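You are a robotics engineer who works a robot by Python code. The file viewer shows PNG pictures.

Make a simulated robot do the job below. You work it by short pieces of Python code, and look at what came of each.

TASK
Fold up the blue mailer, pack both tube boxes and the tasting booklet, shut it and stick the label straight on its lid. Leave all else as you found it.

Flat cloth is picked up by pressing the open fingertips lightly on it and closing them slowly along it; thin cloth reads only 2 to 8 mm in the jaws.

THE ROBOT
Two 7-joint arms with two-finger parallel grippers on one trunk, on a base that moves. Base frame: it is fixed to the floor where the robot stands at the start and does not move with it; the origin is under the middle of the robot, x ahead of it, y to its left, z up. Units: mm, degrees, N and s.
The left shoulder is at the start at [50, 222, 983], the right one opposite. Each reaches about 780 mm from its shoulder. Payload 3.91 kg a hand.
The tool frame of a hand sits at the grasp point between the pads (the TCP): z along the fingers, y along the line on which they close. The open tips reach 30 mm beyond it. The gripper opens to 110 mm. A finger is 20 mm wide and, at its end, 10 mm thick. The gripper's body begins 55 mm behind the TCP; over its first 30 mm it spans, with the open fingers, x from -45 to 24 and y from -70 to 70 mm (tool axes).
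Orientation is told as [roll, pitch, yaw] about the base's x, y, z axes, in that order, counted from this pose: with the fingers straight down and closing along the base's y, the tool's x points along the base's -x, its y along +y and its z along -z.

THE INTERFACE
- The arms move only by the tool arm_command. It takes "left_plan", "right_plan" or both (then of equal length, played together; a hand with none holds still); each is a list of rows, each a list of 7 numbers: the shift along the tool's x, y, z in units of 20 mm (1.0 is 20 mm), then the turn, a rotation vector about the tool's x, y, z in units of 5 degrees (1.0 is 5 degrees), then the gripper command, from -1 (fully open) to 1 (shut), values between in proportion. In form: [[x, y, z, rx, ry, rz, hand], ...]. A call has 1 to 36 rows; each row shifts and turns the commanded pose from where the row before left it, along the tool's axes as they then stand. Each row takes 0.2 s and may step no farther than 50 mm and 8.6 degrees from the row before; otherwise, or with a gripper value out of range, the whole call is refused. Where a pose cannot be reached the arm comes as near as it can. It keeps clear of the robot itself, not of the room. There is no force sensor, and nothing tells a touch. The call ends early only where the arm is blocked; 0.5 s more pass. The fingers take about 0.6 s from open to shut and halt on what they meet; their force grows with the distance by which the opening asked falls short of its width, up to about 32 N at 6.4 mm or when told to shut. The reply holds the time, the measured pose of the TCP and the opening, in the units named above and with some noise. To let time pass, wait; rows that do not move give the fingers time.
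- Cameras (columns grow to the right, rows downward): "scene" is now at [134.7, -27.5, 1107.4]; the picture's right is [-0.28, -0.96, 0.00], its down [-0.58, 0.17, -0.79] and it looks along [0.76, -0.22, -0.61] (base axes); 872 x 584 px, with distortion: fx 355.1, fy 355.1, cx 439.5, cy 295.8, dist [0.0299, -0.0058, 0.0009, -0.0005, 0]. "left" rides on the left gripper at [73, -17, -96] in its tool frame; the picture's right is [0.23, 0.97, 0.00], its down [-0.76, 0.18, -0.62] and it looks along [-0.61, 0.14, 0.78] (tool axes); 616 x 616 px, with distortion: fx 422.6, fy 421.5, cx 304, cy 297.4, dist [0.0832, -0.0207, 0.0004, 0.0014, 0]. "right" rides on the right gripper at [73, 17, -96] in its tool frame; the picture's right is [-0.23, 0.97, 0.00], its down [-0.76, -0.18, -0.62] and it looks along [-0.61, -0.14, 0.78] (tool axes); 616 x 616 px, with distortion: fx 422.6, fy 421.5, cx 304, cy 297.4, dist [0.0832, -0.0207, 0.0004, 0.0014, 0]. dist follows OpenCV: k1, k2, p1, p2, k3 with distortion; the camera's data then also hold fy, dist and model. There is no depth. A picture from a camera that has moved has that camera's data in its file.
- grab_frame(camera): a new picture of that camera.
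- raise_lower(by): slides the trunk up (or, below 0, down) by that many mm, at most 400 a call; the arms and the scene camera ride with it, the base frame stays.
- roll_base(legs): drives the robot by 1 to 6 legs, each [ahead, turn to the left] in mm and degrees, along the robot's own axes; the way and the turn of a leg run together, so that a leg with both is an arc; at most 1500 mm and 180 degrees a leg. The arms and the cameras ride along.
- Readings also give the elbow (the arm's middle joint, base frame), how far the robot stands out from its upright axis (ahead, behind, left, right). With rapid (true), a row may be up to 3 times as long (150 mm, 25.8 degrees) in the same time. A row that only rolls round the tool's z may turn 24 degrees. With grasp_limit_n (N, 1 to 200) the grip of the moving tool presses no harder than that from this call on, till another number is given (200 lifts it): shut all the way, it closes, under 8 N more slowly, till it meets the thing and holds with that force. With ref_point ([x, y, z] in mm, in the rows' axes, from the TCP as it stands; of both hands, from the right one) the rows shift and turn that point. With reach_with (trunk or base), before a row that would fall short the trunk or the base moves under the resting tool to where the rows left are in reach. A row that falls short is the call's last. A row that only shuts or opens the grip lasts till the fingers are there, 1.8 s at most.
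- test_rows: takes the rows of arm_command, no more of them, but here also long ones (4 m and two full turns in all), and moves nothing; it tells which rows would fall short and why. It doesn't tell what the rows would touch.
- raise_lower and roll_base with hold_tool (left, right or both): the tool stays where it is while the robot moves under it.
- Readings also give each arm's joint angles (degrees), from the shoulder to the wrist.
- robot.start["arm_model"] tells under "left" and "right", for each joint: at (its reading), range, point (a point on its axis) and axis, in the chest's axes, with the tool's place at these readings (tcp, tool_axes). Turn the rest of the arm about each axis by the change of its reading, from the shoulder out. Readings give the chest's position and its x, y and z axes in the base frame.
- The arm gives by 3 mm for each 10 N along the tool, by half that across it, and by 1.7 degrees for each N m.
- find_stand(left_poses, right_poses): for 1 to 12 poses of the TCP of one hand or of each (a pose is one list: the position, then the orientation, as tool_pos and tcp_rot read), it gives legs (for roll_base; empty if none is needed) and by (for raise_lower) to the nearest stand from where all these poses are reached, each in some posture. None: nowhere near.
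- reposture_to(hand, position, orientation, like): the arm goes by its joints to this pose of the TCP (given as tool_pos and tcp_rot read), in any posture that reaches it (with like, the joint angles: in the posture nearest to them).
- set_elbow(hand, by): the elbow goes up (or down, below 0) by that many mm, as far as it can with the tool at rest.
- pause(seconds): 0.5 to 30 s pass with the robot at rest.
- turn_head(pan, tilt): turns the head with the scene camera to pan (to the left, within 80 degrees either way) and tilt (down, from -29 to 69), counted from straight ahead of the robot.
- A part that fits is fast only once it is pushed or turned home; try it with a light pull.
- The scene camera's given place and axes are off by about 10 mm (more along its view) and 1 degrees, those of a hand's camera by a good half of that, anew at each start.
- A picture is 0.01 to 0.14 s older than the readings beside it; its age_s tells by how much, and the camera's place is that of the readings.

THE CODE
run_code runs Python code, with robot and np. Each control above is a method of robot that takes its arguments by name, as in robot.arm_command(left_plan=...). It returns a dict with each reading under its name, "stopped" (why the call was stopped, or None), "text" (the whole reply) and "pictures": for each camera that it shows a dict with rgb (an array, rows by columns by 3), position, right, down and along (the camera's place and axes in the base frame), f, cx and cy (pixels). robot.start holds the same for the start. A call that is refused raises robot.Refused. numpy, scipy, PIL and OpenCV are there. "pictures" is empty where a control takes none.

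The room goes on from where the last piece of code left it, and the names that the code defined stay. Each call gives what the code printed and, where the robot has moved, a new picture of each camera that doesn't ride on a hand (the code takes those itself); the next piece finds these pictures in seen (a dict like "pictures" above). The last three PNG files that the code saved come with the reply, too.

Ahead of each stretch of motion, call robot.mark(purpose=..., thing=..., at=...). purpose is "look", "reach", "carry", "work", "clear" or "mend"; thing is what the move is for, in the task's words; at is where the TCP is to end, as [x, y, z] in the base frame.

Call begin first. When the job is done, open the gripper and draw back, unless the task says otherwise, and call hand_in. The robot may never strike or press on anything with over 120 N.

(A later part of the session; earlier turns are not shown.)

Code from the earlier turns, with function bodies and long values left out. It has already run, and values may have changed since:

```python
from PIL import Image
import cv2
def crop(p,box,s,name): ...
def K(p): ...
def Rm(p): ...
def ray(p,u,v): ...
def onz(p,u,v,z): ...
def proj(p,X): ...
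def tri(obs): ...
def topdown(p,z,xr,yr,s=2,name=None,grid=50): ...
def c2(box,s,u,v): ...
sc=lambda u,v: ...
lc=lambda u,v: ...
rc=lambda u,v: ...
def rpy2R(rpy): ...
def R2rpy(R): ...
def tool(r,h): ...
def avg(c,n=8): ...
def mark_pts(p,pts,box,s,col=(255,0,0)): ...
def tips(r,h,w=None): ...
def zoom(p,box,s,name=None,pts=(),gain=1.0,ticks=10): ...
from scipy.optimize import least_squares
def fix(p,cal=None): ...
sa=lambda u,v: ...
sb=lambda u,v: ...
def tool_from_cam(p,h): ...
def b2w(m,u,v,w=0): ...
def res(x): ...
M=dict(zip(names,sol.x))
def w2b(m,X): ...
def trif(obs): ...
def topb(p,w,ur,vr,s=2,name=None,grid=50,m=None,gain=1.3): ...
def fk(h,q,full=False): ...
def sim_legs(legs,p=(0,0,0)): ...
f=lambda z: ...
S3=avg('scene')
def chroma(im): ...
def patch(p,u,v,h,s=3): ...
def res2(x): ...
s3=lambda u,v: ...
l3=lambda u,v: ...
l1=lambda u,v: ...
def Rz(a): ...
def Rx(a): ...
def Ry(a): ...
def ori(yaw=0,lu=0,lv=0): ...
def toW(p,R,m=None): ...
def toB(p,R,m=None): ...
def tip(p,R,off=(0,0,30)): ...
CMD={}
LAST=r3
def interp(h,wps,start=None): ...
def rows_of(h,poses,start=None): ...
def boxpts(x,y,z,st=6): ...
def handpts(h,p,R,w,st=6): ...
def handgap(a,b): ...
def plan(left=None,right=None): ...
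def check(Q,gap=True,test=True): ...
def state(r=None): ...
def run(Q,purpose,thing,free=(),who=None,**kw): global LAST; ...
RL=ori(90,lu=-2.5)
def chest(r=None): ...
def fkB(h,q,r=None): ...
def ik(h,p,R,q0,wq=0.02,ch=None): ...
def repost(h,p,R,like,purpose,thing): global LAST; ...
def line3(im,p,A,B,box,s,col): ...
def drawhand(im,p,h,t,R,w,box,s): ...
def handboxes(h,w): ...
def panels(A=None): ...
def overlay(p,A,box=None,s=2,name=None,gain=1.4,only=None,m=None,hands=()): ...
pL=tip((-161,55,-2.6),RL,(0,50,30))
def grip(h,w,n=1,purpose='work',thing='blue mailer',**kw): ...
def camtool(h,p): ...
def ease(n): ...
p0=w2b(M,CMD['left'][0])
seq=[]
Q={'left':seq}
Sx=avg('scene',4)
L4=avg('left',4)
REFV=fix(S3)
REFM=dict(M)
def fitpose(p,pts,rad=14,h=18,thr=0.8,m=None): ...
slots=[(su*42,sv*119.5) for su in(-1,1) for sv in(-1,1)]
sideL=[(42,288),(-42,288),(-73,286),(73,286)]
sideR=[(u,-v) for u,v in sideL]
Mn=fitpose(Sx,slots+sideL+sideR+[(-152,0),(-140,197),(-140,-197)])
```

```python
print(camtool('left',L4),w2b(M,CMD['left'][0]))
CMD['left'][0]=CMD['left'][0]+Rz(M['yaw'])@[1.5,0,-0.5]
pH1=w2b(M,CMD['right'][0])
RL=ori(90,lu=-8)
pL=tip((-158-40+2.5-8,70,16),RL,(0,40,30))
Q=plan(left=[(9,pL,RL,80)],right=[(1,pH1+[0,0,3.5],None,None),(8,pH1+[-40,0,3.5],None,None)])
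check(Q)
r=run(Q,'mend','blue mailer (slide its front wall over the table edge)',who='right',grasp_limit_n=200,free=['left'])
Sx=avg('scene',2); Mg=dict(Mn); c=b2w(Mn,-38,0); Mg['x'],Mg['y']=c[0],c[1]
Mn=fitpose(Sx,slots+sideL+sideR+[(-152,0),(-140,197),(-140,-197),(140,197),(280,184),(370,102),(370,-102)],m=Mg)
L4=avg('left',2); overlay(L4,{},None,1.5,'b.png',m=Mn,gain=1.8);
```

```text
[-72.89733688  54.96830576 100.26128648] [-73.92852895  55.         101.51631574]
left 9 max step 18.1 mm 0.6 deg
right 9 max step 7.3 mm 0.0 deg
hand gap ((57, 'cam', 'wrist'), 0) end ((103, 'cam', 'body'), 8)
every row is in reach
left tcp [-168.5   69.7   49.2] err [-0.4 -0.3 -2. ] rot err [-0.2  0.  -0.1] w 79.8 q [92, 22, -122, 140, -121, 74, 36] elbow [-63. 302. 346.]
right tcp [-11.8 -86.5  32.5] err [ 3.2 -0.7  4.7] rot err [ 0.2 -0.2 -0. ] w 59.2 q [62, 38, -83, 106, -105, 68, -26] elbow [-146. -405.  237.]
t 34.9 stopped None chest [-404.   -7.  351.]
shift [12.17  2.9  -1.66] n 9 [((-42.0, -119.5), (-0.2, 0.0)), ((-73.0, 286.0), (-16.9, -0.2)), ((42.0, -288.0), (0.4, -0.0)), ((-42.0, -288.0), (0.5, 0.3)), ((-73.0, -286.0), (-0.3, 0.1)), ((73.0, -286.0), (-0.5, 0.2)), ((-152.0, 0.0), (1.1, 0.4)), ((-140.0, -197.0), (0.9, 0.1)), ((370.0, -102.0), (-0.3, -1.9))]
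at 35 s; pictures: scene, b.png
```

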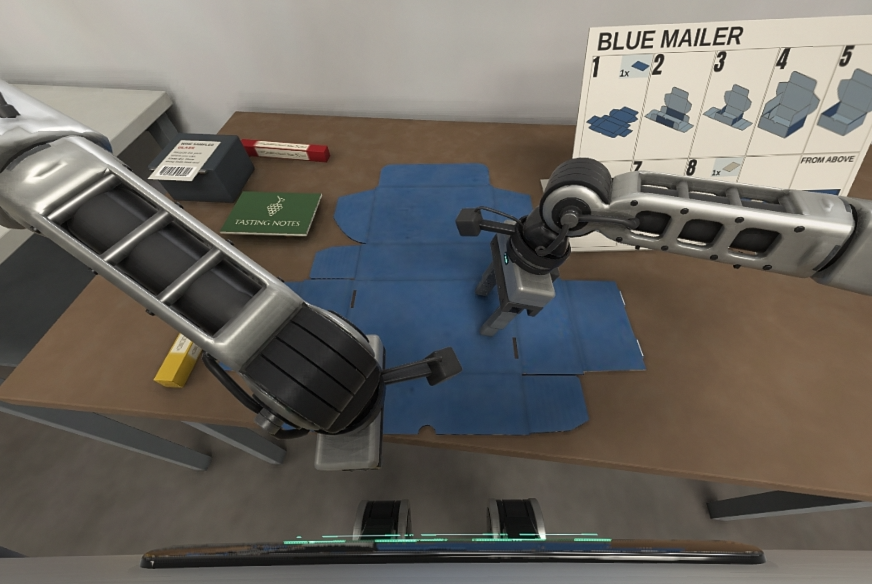

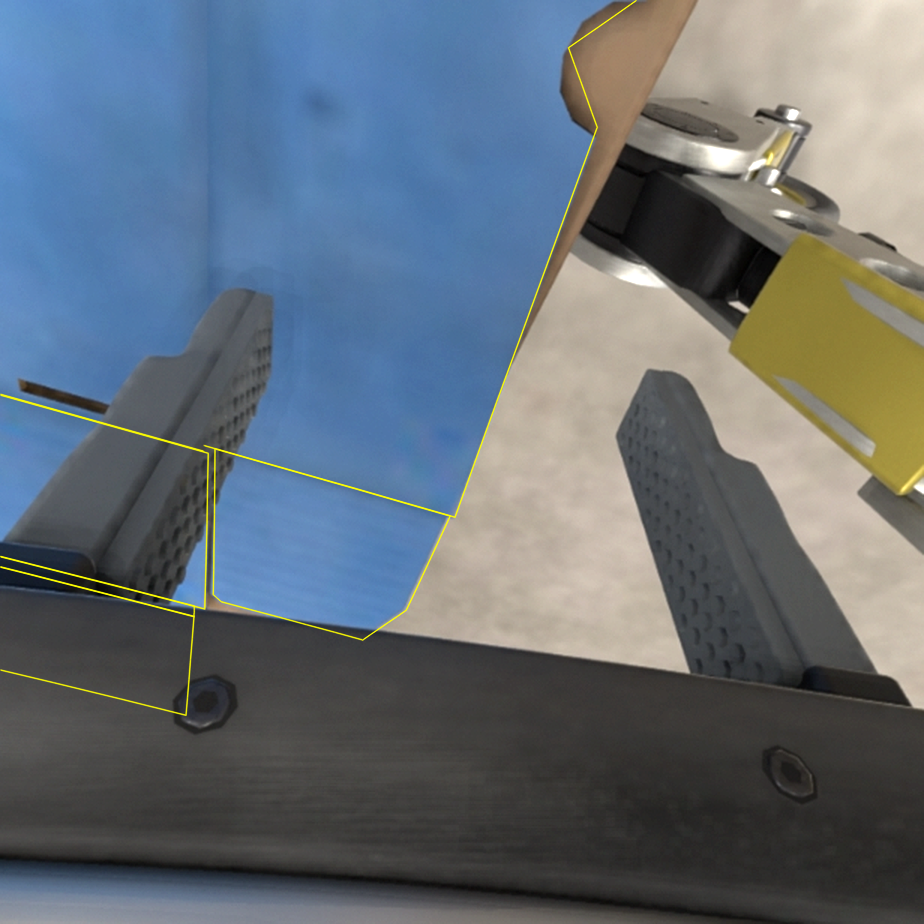

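```python
M=Mn; print(M['x'],M['y'],M['yaw'])
e1=w2b(M,onz(fix(L4),697/1.5,0,M['z']-2)); e2=w2b(M,onz(fix(L4),522/1.5,352/1.5,M['z']-2)); print(e1,e2, 'edge at v=90',e1[0]+(e2[0]-e1[0])*(90-e1[1])/(e2[1]-e1[1]))
TE=[b2w(M,*e1),b2w(M,*e2)]
RL=ori(90,lu=-10)
pL=tip((-161,100,-13),RL,(0,52,30)); print(pL,pL+RL@[0,-52,30])
Q=plan(left=[(4,pL+[-5,-2,24],RL,104),(3,pL,RL,104)])
pH1=w2b(M,CMD['right'][0]); Q['right']=interp('right',[(3,pH1+[2,0,-2],None,None),(4,None,None,None)])
check(Q)
r=run(Q,'reach','blue mailer front wall',free=['left'])
r=grip('left',0,1,'work','blue mailer front wall',grasp_limit_n=2)
L4=avg('left',1); Image.fromarray(np.hstack([overlay(L4,{},None,1.55,gain=1.8),zoom(L4,(400,200,559,359),6,gain=2.2)])).save('a.png')
```

```text
662.9924564153961 -253.65941706629943 -8.52371173615122
[-165.99131723  -11.55676583   -2.        ] [-159.10015645   62.85361583   -2.        ] edge at v=90 -156.5861242189641
[-114.99944217  100.           25.57393783] [-58.57999369 100.           5.05941048]
left 7 max step 15.8 mm 0.7 deg
right 7 max step 1.4 mm 0.0 deg
hand gap ((105, 'cam', 'body'), 0) end ((110, 'cam', 'rail'), 6)
every row is in reach
left tcp [-113.9   99.4   25.8] err [ 1.1 -0.6  0.3] rot err [ 0.  -0.2  0. ] w 104.1 q [91, 32, -129, 137, -129, 68, 25] elbow [-72. 342. 349.]
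right tcp [ 14.9 -89.9  32.3] err [ 1.3 -0.4  6.5] rot err [ 0.1 -0.1  0. ] w 59.2 q [62, 38, -83, 106, -105, 68, -26] elbow [-107. -413.  239.]
t 36.7 stopped None chest [-380.  -24.  352.]
left tcp [-115.7   99.    23.9] err [-1.1 -0.8 -1.7] rot err [-0.   0.2  0. ] w 89.1 q [91, 32, -129, 137, -129, 68, 25] elbow [-71. 345. 344.]
right tcp [ 14.9 -89.9  32.3] err [ 1.3 -0.4  6.5] rot err [ 0.1 -0.1  0. ] w 59.2 q [62, 38, -82, 106, -105, 68, -26] elbow [-107. -413.  239.]
t 41.9 stopped None chest [-380.  -24.  352.]
at 43 s; pictures: scene, a.png
```

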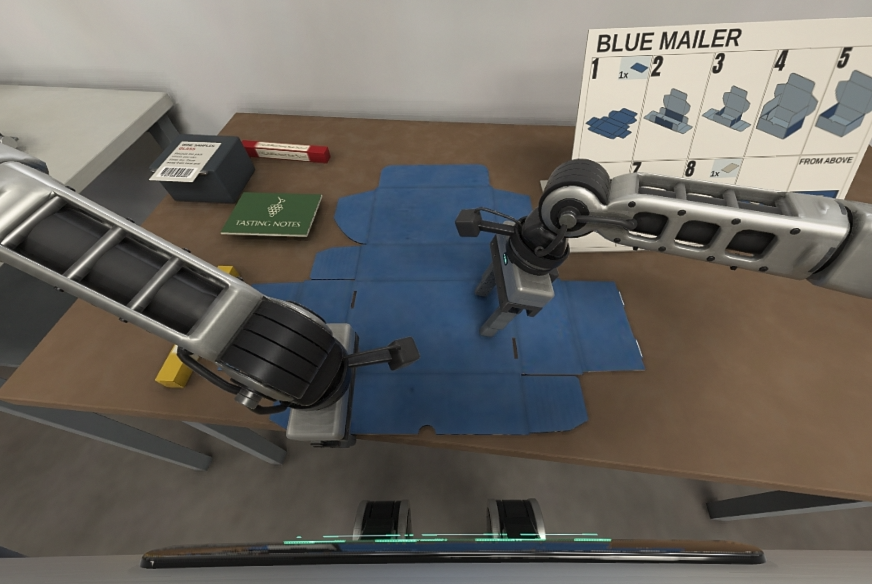

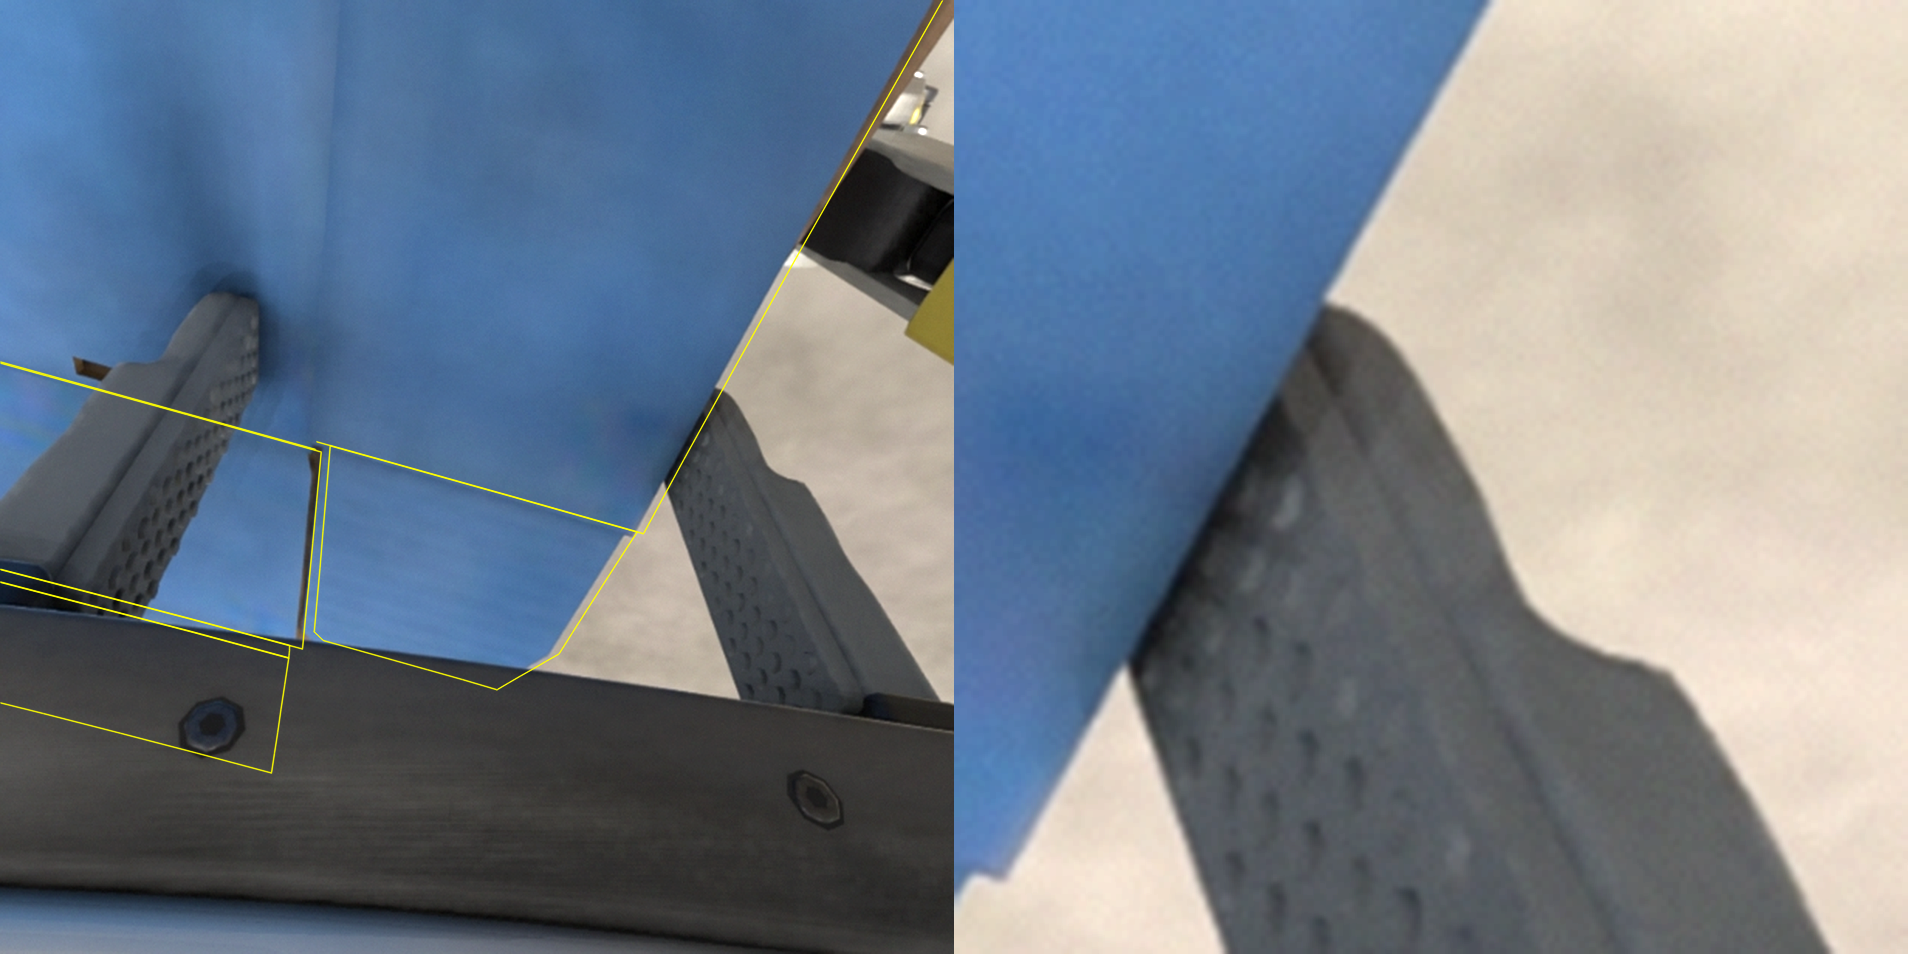

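```python
p0=w2b(M,CMD['left'][0])
r=run(plan(left=[(2,p0+[0.5,0,10],None,None)]),'work','blue mailer front wall')
La=avg('left',1); import time; time.sleep(2); Lb=avg('left',1); print(La['r'].get('t'),Lb['r'].get('t'))
Image.fromarray(np.hstack([zoom(L4,(400,220,505,379),6,gain=2.2),zoom(La,(400,220,505,379),6,gain=2.2),zoom(Lb,(400,220,505,379),6,gain=2.2)])).save('a.png')
overlay(Lb,{'f':7},None,1.55,'b.png',gain=1.8);
```

```text
left tcp [-116.9  100.4   34.4] err [-2.8  0.7 -1.2] rot err [ 0.1 -0.1 -0.1] w 88.8 q [92, 33, -128, 138, -128, 69, 25] elbow [-73. 347. 350.]
right tcp [ 15.1 -89.8  32.3] err [ 1.5 -0.3  6.5] rot err [ 0.1 -0.1  0. ] w 59.2 q [62, 38, -82, 106, -105, 68, -26] elbow [-107. -413.  239.]
t 44.3 stopped None chest [-380.  -24.  352.]
None None
at 47 s; pictures: scene, a.png, b.png
```

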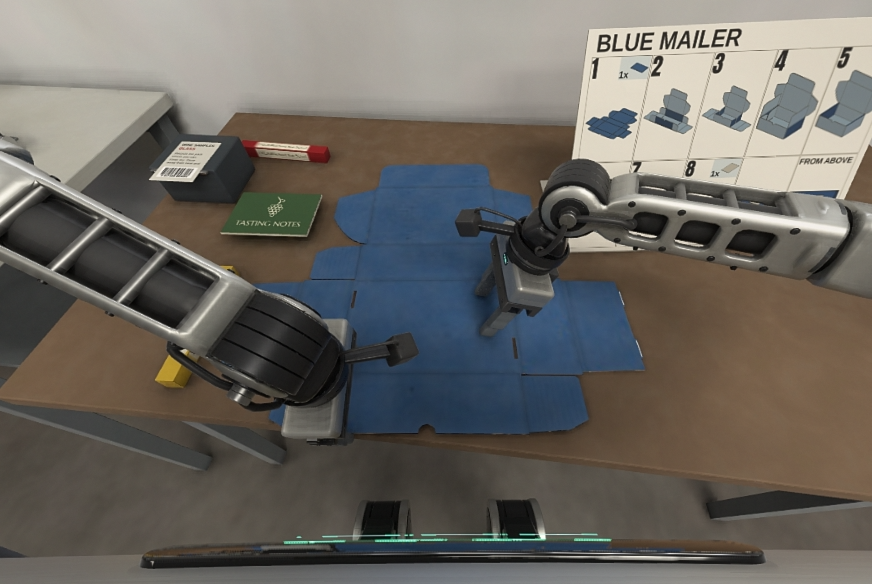

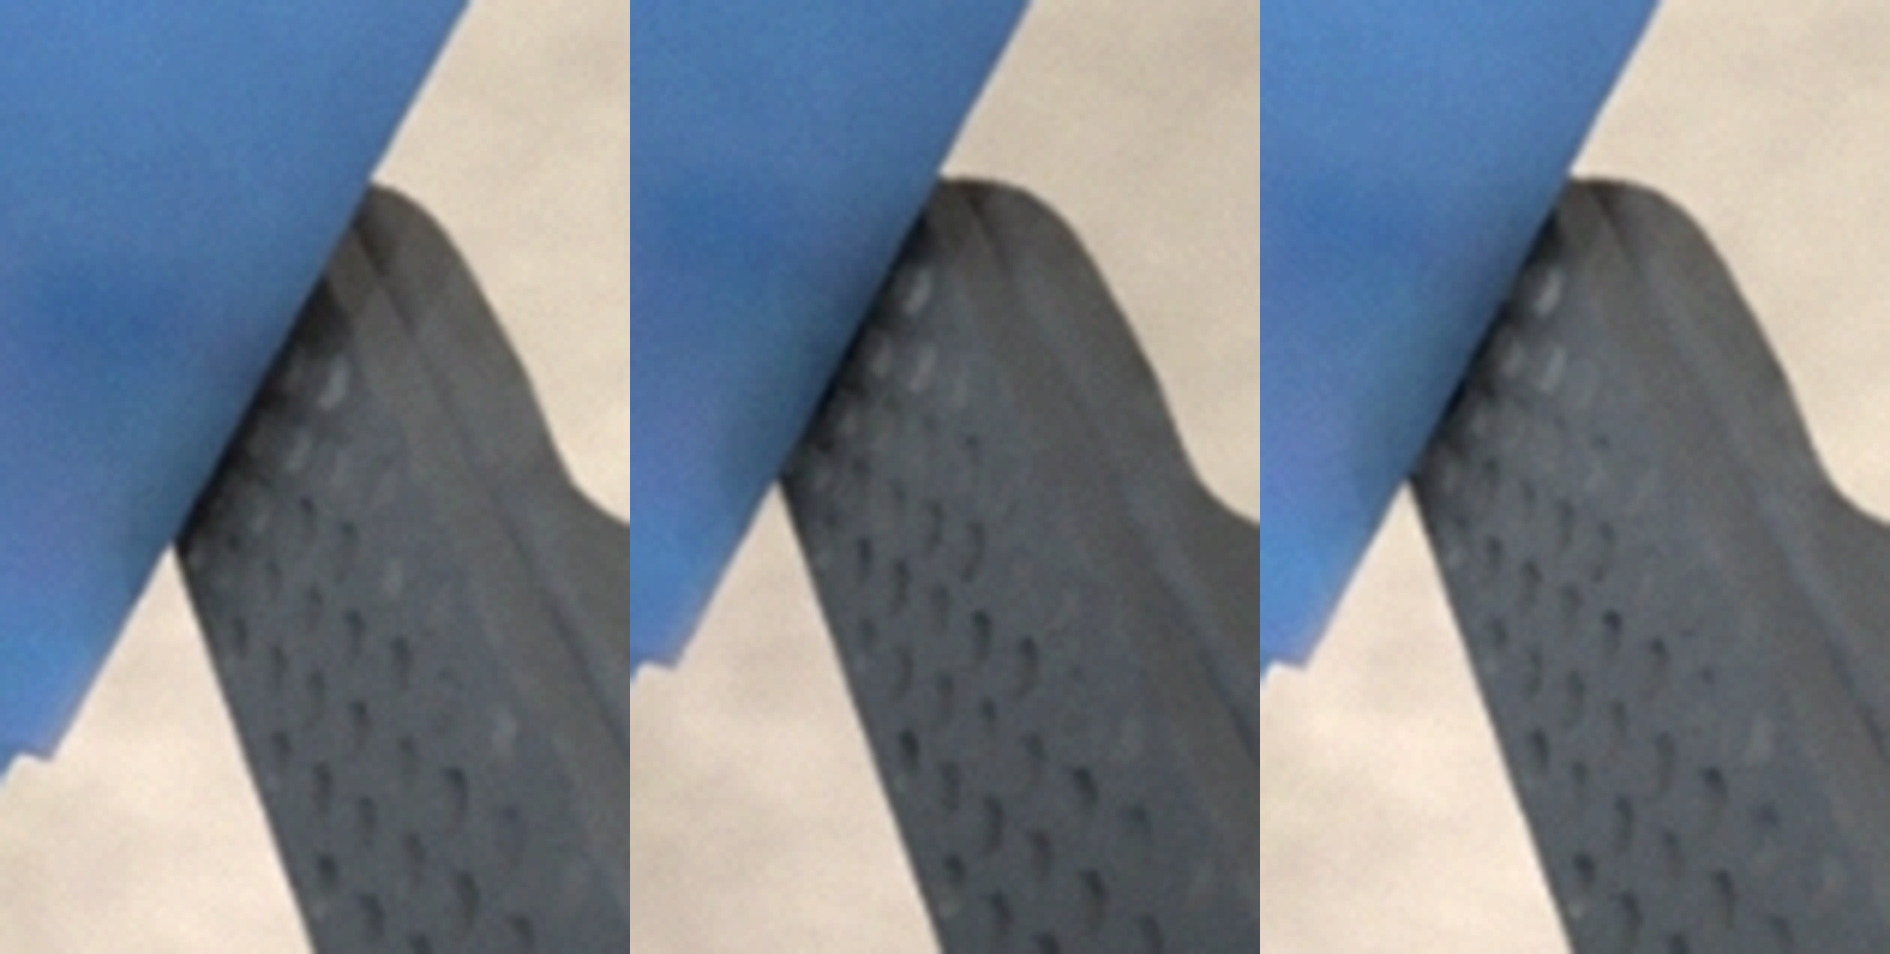

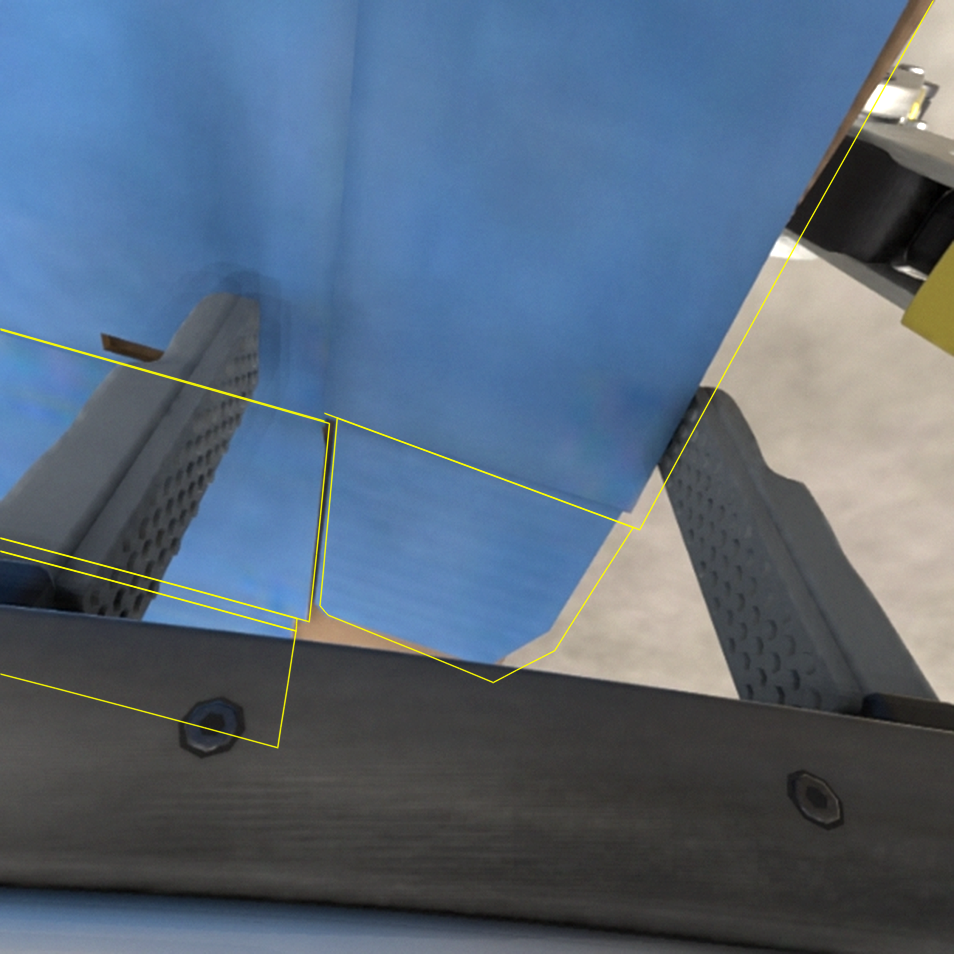

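```python
def toolframe_pt(p,h,u,v,plane):
    "intersect pixel ray with the plane y=plane in the tool frame"
    t,R=tool(LAST,h); t=np.array(p['position'])-R@[73,-17 if h=='left' else 17,-96]
    o,d=ray(fix(p),u,v); o=R.T@(o-t); d=R.T@d; return (o+d*(plane-o[1])/d[1]).round(1)
print('before',toolframe_pt(L4,'left',*c2((400,220),6,175,543),44.5),toolframe_pt(L4,'left',*c2((400,220),6,322,268),44.5))
print('after',toolframe_pt(Lb,'left',*c2((400,220),6,1407-1260,480),44.4),toolframe_pt(Lb,'left',*c2((400,220),6,1557-1260,205),44.4))
Lc=avg('left',4)
a=topb(fix(L4),0,(-175,-50),(0,190),5,None,25,gain=2); b=topb(fix(Lc),0,(-175,-50),(0,190),5,None,25,gain=2)
Image.fromarray(np.vstack([a,b])).save('a.png')
Sx=avg('scene',4); zoom(Sx,(380,350,620,460),7,'b.png',gain=1.6); print(camtool('left',Lc),w2b(M,CMD['left'][0]))
```

```text
before [-7.8 44.5 17.8] [11.  44.5 17.9]
after [-9.  44.4 25. ] [10.8 44.4 24.4]
[-116.6150115   101.02333292   33.46198573] [-114.10762867   99.78228022   35.66284835]
at 54 s; pictures: a.png, b.png
```

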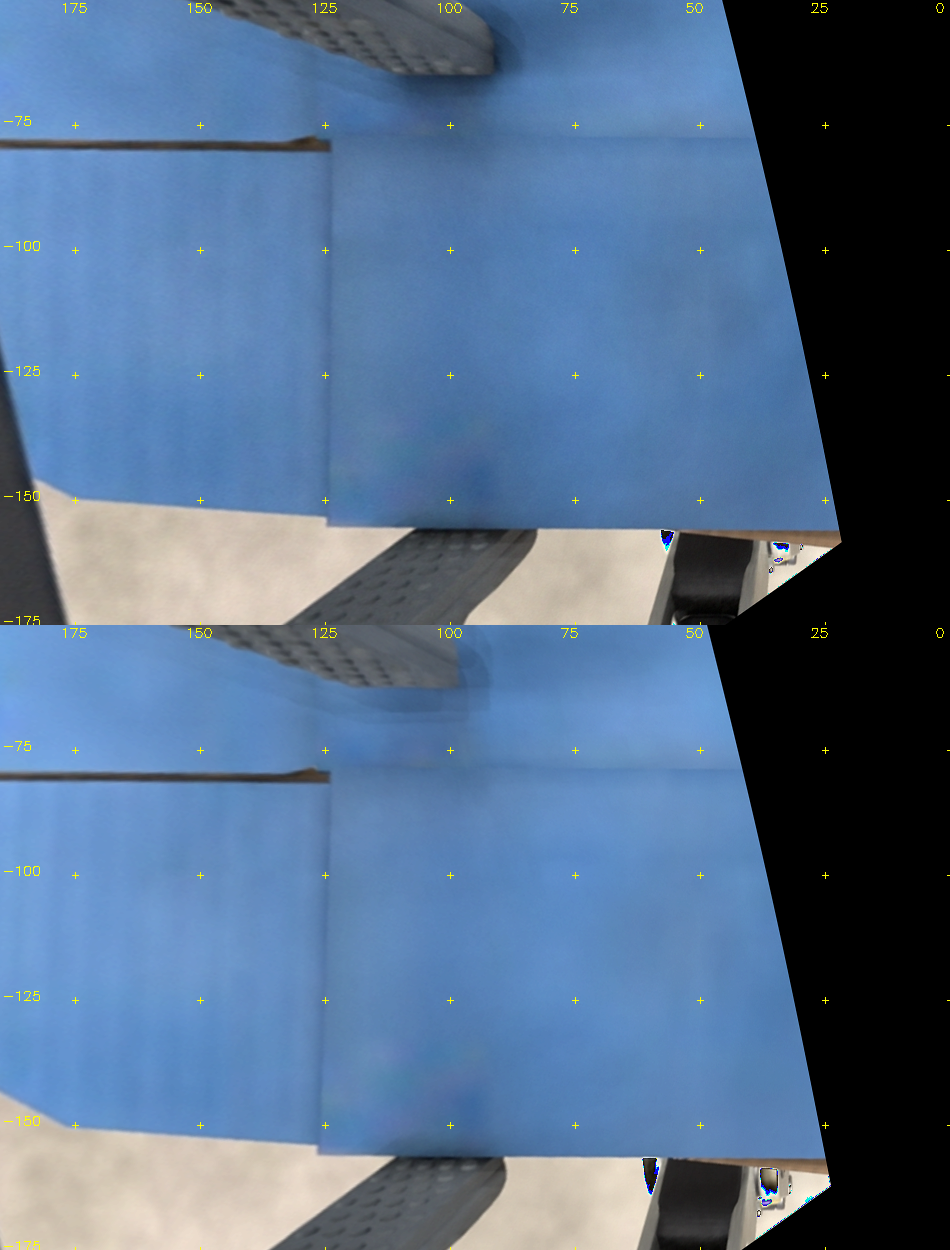

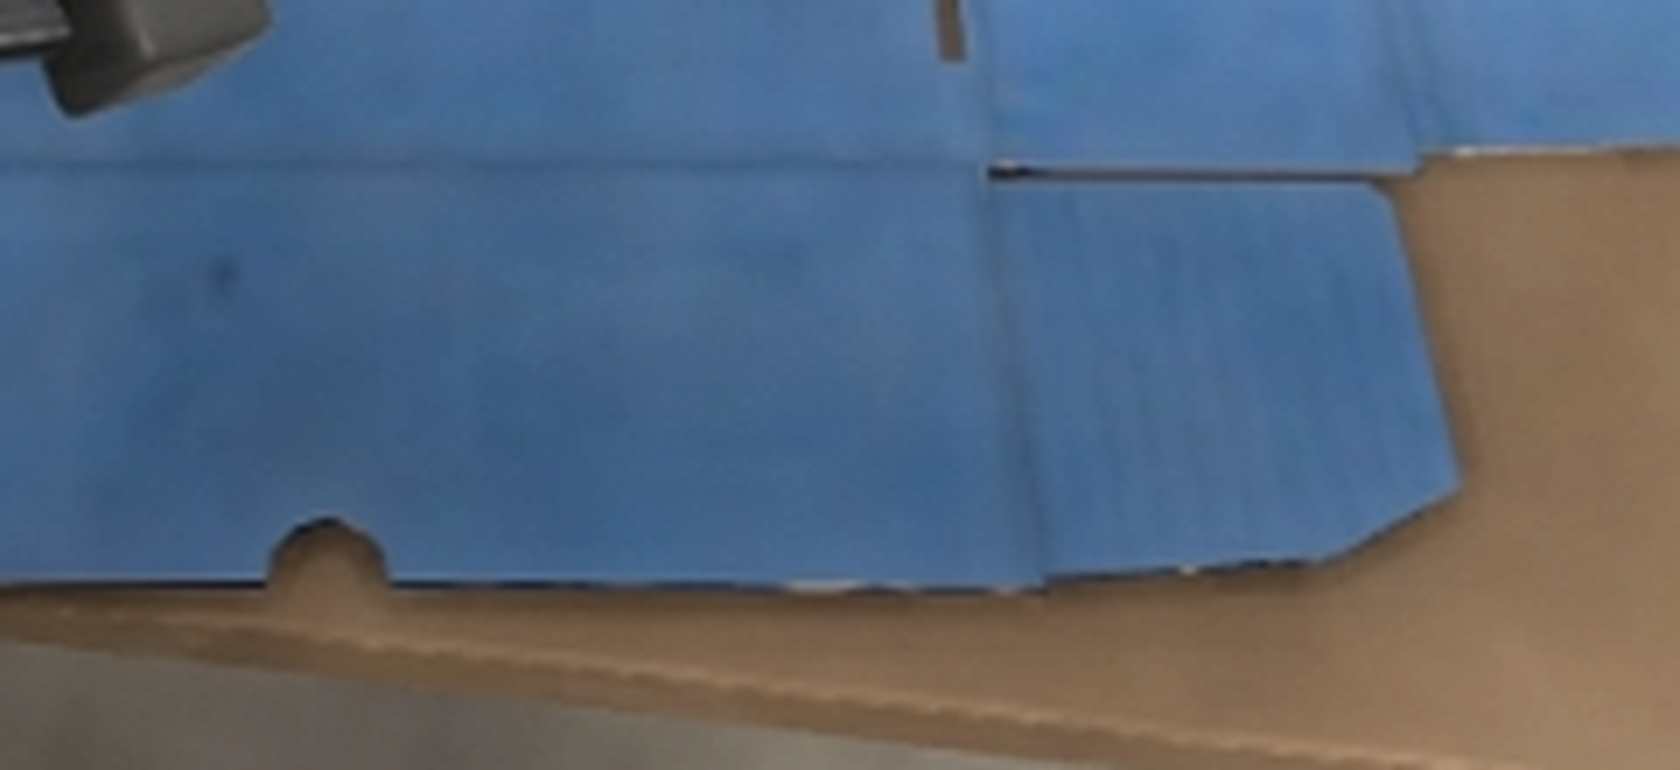

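```python
p0=w2b(M,CMD['left'][0])
r=run(plan(left=[(1,p0+[0.3,0,4],None,None)]),'work','blue mailer front wall')
Ld=avg('left',2)
Image.fromarray(np.hstack([zoom(Lc,(400,220,505,379),6,gain=2.2),zoom(Ld,(400,220,505,379),6,gain=2.2)])).save('a.png')
topb(fix(Ld),0,(-175,-50),(0,190),5,'b.png',25,gain=2); print(camtool('left',Ld),w2b(M,CMD['left'][0]))
```

```text
left tcp [-115.1  100.5   38.9] err [-1.3  0.7 -0.7] rot err [ 0.3  0.2 -0.2] w 83.9 q [93, 33, -127, 139, -126, 69, 24] elbow [-75. 349. 355.]
right tcp [ 15.8 -89.   33. ] err [2.2 0.5 7.2] rot err [ 0.4 -0.2 -0.3] w 59.7 q [62, 38, -82, 106, -105, 68, -26] elbow [-107. -413.  239.]
t 56.1 stopped None chest [-380.  -24.  352.]
[-117.91413219  100.06353055   38.51880992] [-113.80762867   99.78228022   39.66284835]
at 58 s; pictures: scene, a.png, b.png
```

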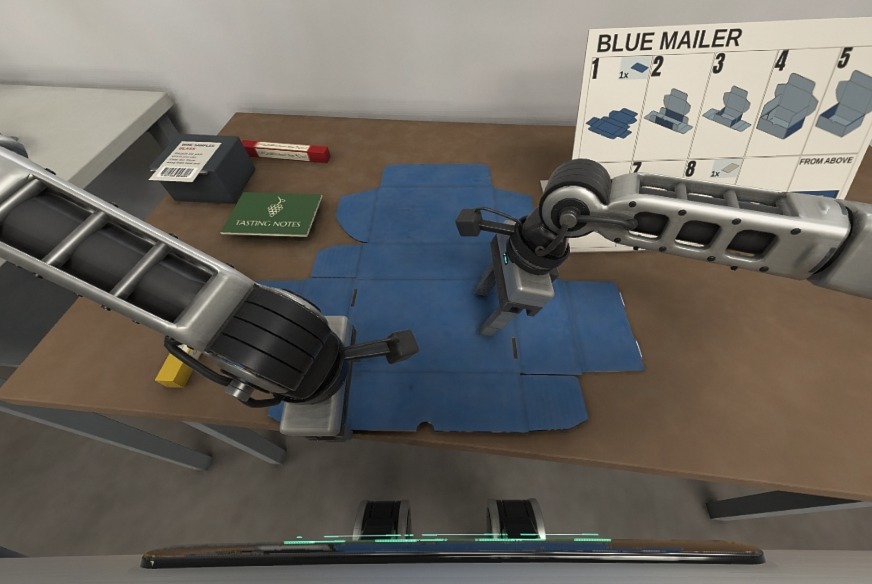

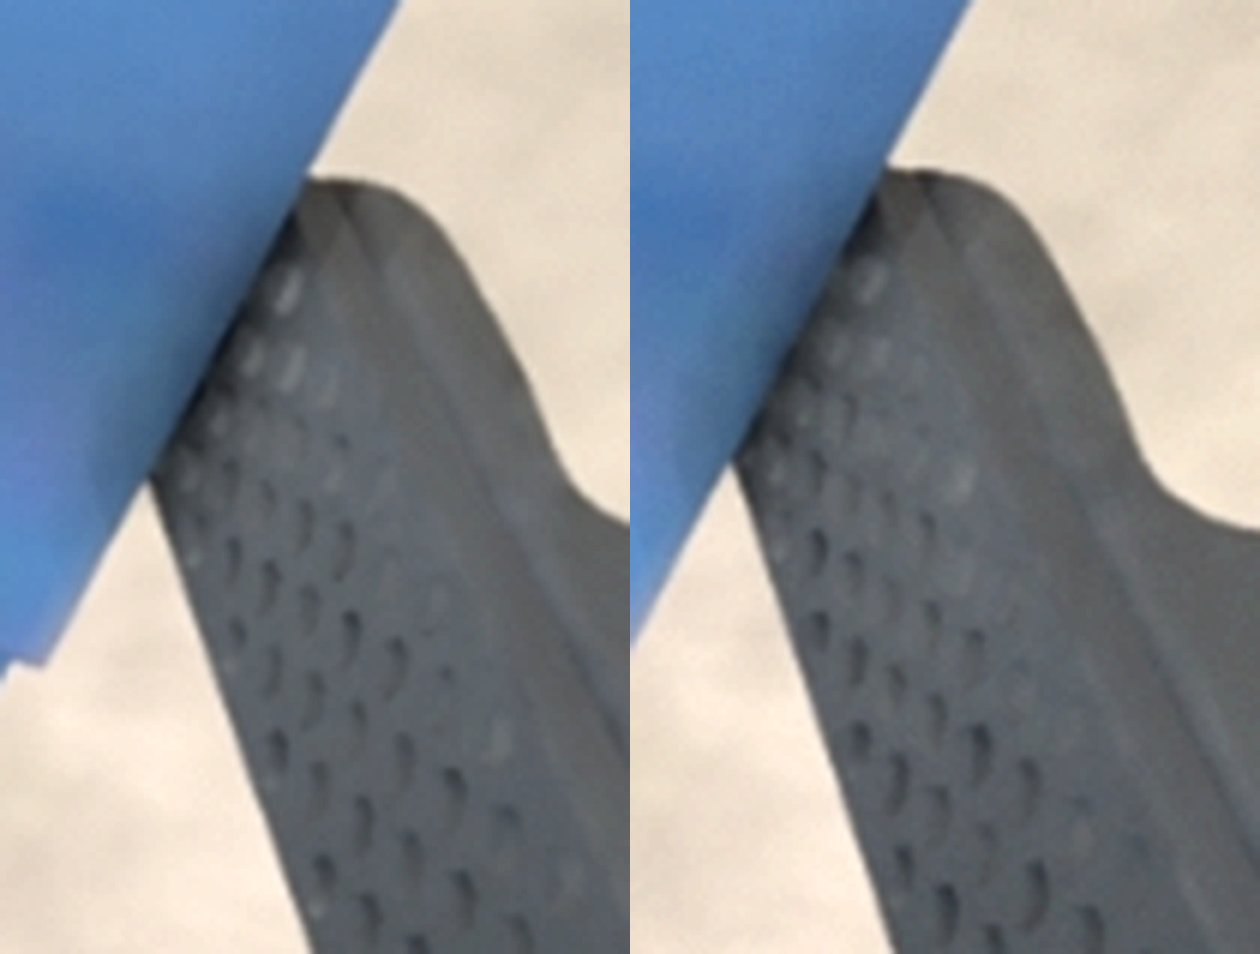

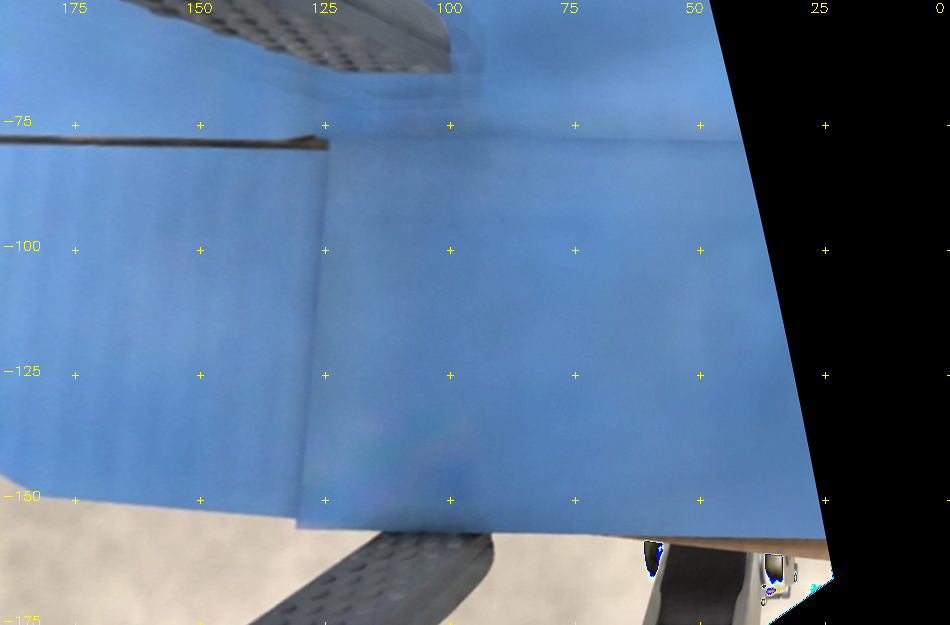

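```python
p0=w2b(M,CMD['left'][0]); th0=np.radians(5); seq=[]
for s in ease(8):
    th=th0+(np.radians(60)-th0)*s; seq.append((*toW(p0+[78.3*(np.cos(th0)-np.cos(th))*0.93,0,78.3*(np.sin(th)-np.sin(th0))],RL),0))
pH1=w2b(M,CMD['right'][0])
Q={'left':seq,'right':interp('right',[(2,pH1+[1.5,0,-3.5],None,None),(6,None,None,None)])}; check(Q,test=False)
r=run(Q,'work','blue mailer front wall')
L4=avg('left',1); overlay(L4,{'f':60},None,1.5,'a.png',gain=1.8);
```

```text
left 8 max step 13.6 mm 0.0 deg
right 8 max step 1.9 mm 0.0 deg
hand gap ((86, 'cam', 'cam'), 7) end ((86, 'cam', 'cam'), 7)
left tcp [-77.4  99.8 100.2] err [ 0.2  0.  -0.4] rot err [ 0.1 -0.1  0.2] w 62.4 q [104, 37, -121, 137, -110, 69, 13] elbow [-88. 362. 401.]
right tcp [ 16.7 -88.9  33.1] err [ 1.5  0.6 10.8] rot err [ 0.4 -0.1 -0.5] w 59.8 q [62, 38, -82, 105, -105, 68, -27] elbow [-107. -413.  239.]
t 60.5 stopped None chest [-381.  -26.  354.]
at 61 s; pictures: scene, a.png
```

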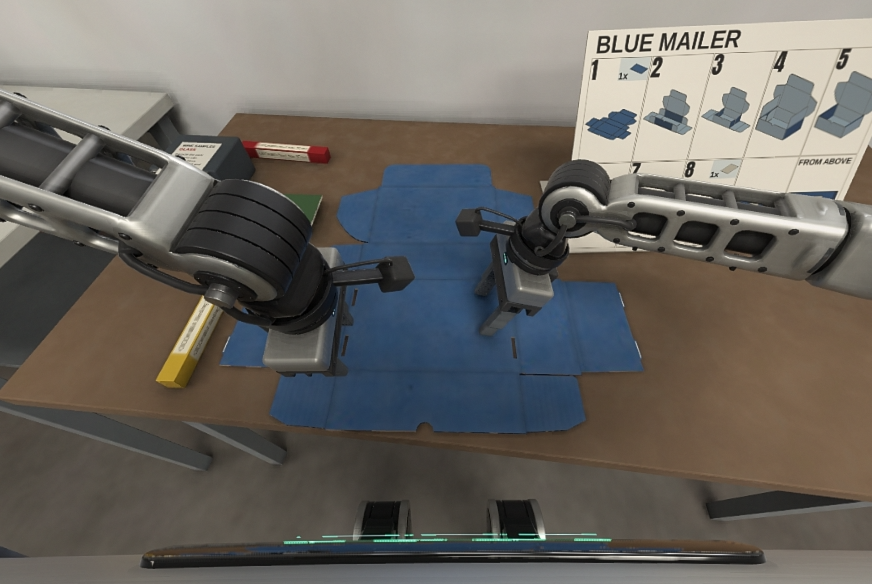

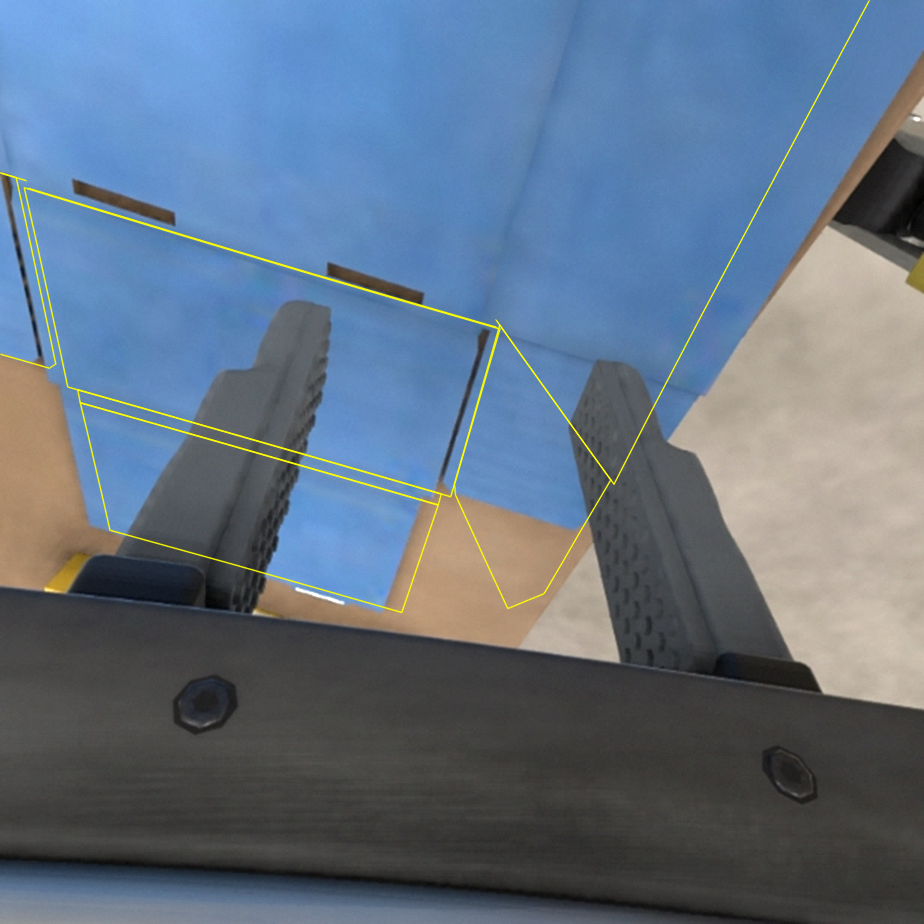

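```python
Sx=avg('scene',3)
ALLP=slots+sideL+sideR+[(-152,0),(-140,197),(-140,-197),(140,197),(280,184),(370,102),(370,-102)]
M=fitpose(Sx,ALLP); print(M['yaw'],w2b(M,TE[0]),w2b(M,TE[1]),w2b(M,LAST['chest position']))
pH1=w2b(M,CMD['right'][0]); print(pH1)
RH=ori(-90,lv=-20)
a=tip((50,-35,0),RH,(-10,0,30))
RL=ori(90,lu=-20)
Q=plan(right=[(2,pH1+[3,4,24],RH,60),(3,a+[-2,-3,12],RH,60),(2,a+[0,0,-4.5],RH,60),(8,a+[-42,0,-4.5],RH,60)],
       left=[(7,w2b(M,CMD['left'][0])+[-35,-10,0],ori(90,lu=-14),110),(8,tip((-200,28,18),RL,(0,55,30)),RL,110)])
check(Q)
```

```text
shift [ 4.11 -0.19 -1.14] n 14 [((-42.0, -119.5), (0.1, 0.4)), ((42.0, 119.5), (0.1, -1.0)), ((-42.0, 288.0), (-0.3, -0.6)), ((-73.0, 286.0), (0.4, -0.7)), ((42.0, -288.0), (0.1, 0.5)), ((-42.0, -288.0), (0.8, 0.7)), ((-73.0, -286.0), (-0.1, 0.6)), ((73.0, -286.0), (-0.1, 0.8)), ((-152.0, 0.0), (0.4, 0.3)), ((-140.0, 197.0), (0.6, -0.7)), ((-140.0, -197.0), (0.6, 0.3)), ((280.0, 184.0), (-1.0, -0.4)), ((370.0, 102.0), (-1.4, -0.4)), ((370.0, -102.0), (-0.8, 0.1))]
-9.668459392621177 [-169.83999264  -14.76488529   -2.        ] [-164.43679916   59.7683187    -2.        ] [-384.72951914  -33.13022342  353.92796789]
[ 12.78859513 -89.05819426  22.31098006]
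left 15 max step 14.1 mm 0.8 deg
right 15 max step 25.5 mm 1.7 deg
hand gap ((68, 'fin-1', 'rail'), 14) end ((68, 'fin-1', 'rail'), 14)
left hand would fall short: row 7, 8 (row 7: joint 4 at its end (1 is at the shoulder); short by 7.0 mm and 1.0 degrees; another posture of the arm reaches the last pose; with reach_with the robot looks for a place from which the rows are in reach)
at 64 s; pictures: scene
```

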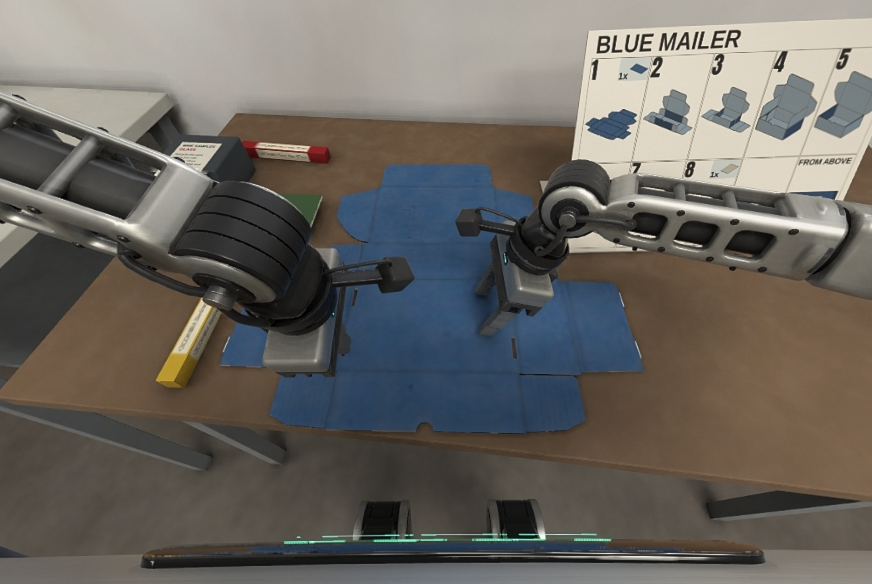

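```python
pl=w2b(M,CMD['left'][0])
Q=plan(right=[(2,pH1+[3,4,24],RH,60),(3,a+[-2,-3,12],RH,60),(2,a+[0,0,-4.5],RH,60),(8,a+[-42,0,-4.5],RH,60)],
       left=[(7,[-112,45,78],ori(90,lu=-12),110),(8,tip((-196,18,12),RL,(0,55,30)),RL,110)])
check(Q)
t=robot.test_rows(left_plan=rows_of('left',Q['left']),right_plan=rows_of('right',Q['right']))['text']
if t.startswith('every'):
    r=run(Q,'mend','blue mailer (slide its front wall over the table edge)',who='right',grasp_limit_n=200,free=['left'])
    Sx=avg('scene',2); Mg=dict(M); c=b2w(M,-32,0); Mg['x'],Mg['y']=c[0],c[1]
    M=fitpose(Sx,ALLP,m=Mg); print(M['yaw'],w2b(M,TE[0]),w2b(M,TE[1]),w2b(M,LAST['chest position'])); state()
    L4=avg('left',2); overlay(L4,{},None,1.5,'b.png',gain=1.8);
```

```text
left 15 max step 12.3 mm 1.0 deg
right 15 max step 25.5 mm 1.7 deg
hand gap ((58, 'fin-1', 'rail'), 14) end ((58, 'fin-1', 'rail'), 14)
every row is in reach
left tcp [-156.3   18.9   57.9] err [-1.7  0.9 -1.1] rot err [ 0.2  0.1 -0. ] w 109.6 q [90, 7, -121, 140, -129, 85, 48] elbow [-43. 221. 341.]
right tcp [ 11.2 -35.2  33. ] err [3.2 0.7 5.9] rot err [ 0.3 -0.3 -0.1] w 59.3 q [62, 29, -84, 103, -110, 68, -17] elbow [ -84. -375.  229.]
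t 68.4 stopped None chest [-384.  -34.  353.]
shift [ 4.94  3.85 -0.93] n 15 [((-42.0, -119.5), (0.1, 0.5)), ((42.0, -119.5), (-1.1, 0.2)), ((42.0, 119.5), (3.1, -0.6)), ((-42.0, 288.0), (-12.5, -0.1)), ((-73.0, 286.0), (0.8, -0.7)), ((42.0, -288.0), (0.3, 0.6)), ((-42.0, -288.0), (0.6, 0.8)), ((-73.0, -286.0), (0.4, 0.7)), ((73.0, -286.0), (0.0, 0.8)), ((-140.0, 197.0), (-0.6, -0.7)), ((-140.0, -197.0), (0.7, 0.6)), ((140.0, 197.0), (0.2, -0.5)), ((280.0, 184.0), (-0.2, -0.6)), ((370.0, 102.0), (-0.9, -0.8)), ((370.0, -102.0), (-0.7, -0.1))]
-10.597781679508234 [-142.45536389  -20.92954564   -2.        ] [-138.26173685   53.68148899   -2.        ] [-356.12205468  -43.22040097  353.32796789]
left tcp [-129.5   12.9   57.9] err [-1.1  0.5 -0.7] rot err [ 0.2  0.1 -0. ] w 109.6 q [90, 7, -121, 140, -129, 85, 48] elbow [-20. 217. 341.]
right tcp [ 38.9 -38.4  33. ] err [3.2 0.8 5.9] rot err [ 0.3 -0.3 -0.1] w 59.3 q [62, 29, -84, 103, -110, 68, -17] elbow [ -50. -380.  229.]
t 68.4 stopped None chest [-356.  -43.  353.]
at 68 s; pictures: scene, b.png
```

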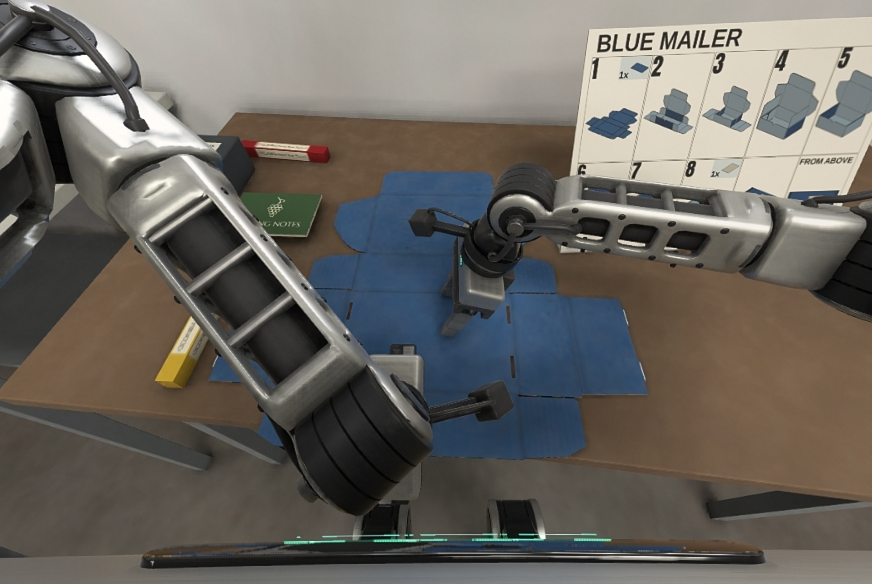

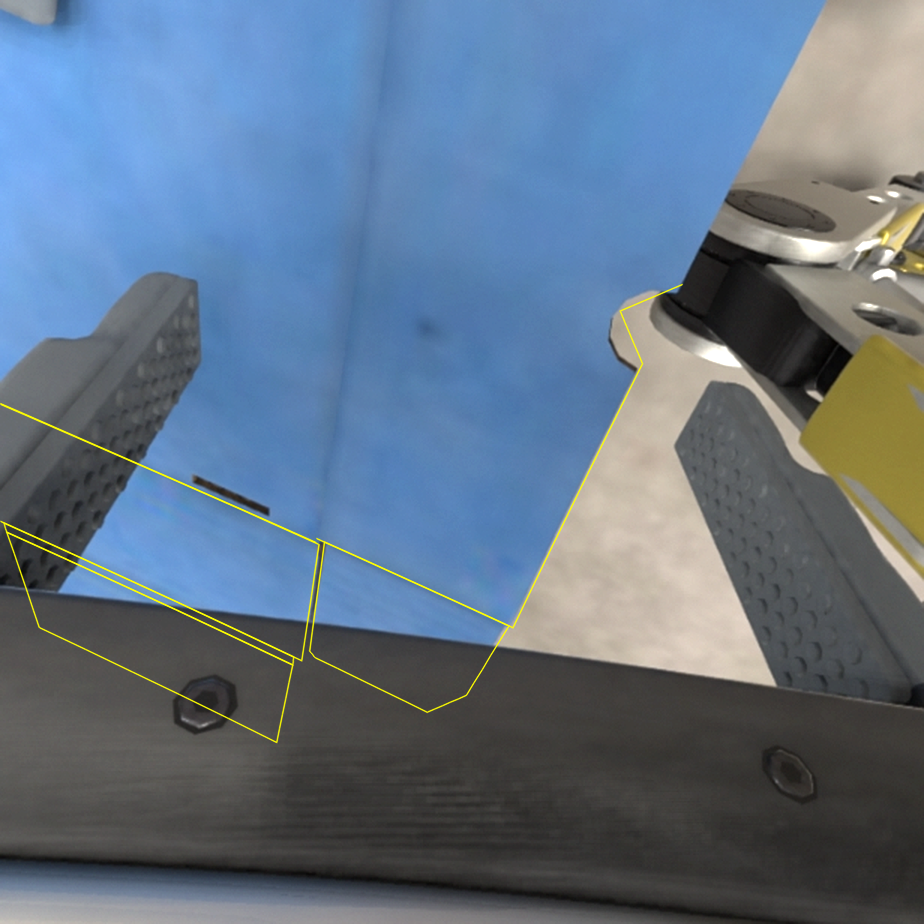

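```python
def edgepose(th,ramp,zc,w=110,pre=2.0,v=26):
    R=ori(90,lu=-ramp); t=np.radians(th); e=np.array([-78.7-78.3*np.cos(t),v,-1.2+78.3*np.sin(t)])
    return e-R@np.array([0,w/2+pre,zc]),R
pa,Ra=edgepose(0,20,3,pre=-3); pb,Rb=edgepose(0,20,3,pre=1.5)
seq=interp('left',[(4,pa,Ra,110),(1,pb,Rb,110)])
for s in ease(11):
    p,R=edgepose(48*s,20-8*s,3); seq.append((*toW(p,R),110))
pH1=w2b(M,CMD['right'][0])
Q={'left':seq,'right':interp('right',[(2,pH1+[2.5,0,-2.5],None,None),(14,None,None,None)])}; check(Q)
r=run(Q,'work','blue mailer front wall')
L4=avg('left',1); overlay(L4,{'f':48},None,1.5,'a.png',gain=1.8);
```

```text
left 16 max step 15.6 mm 1.1 deg
right 16 max step 1.8 mm 0.0 deg
hand gap ((47, 'rail', 'flange'), 15) end ((47, 'rail', 'flange'), 15)
every row is in reach
left tcp [-78.8  26.9  70.8] err [-2.8  0.9 -0.9] rot err [-0.1  0.2 -0.3] w 110.0 q [98, 19, -120, 133, -116, 70, 27] elbow [-30. 275. 385.]
right tcp [ 40.4 -37.5  32.6] err [2.2 1.6 8. ] rot err [ 0.4 -0.3 -0.1] w 59.4 q [62, 29, -84, 102, -110, 68, -17] elbow [ -49. -378.  231.]
t 71.9 stopped None chest [-357.  -42.  355.]
at 72 s; pictures: scene, a.png
```

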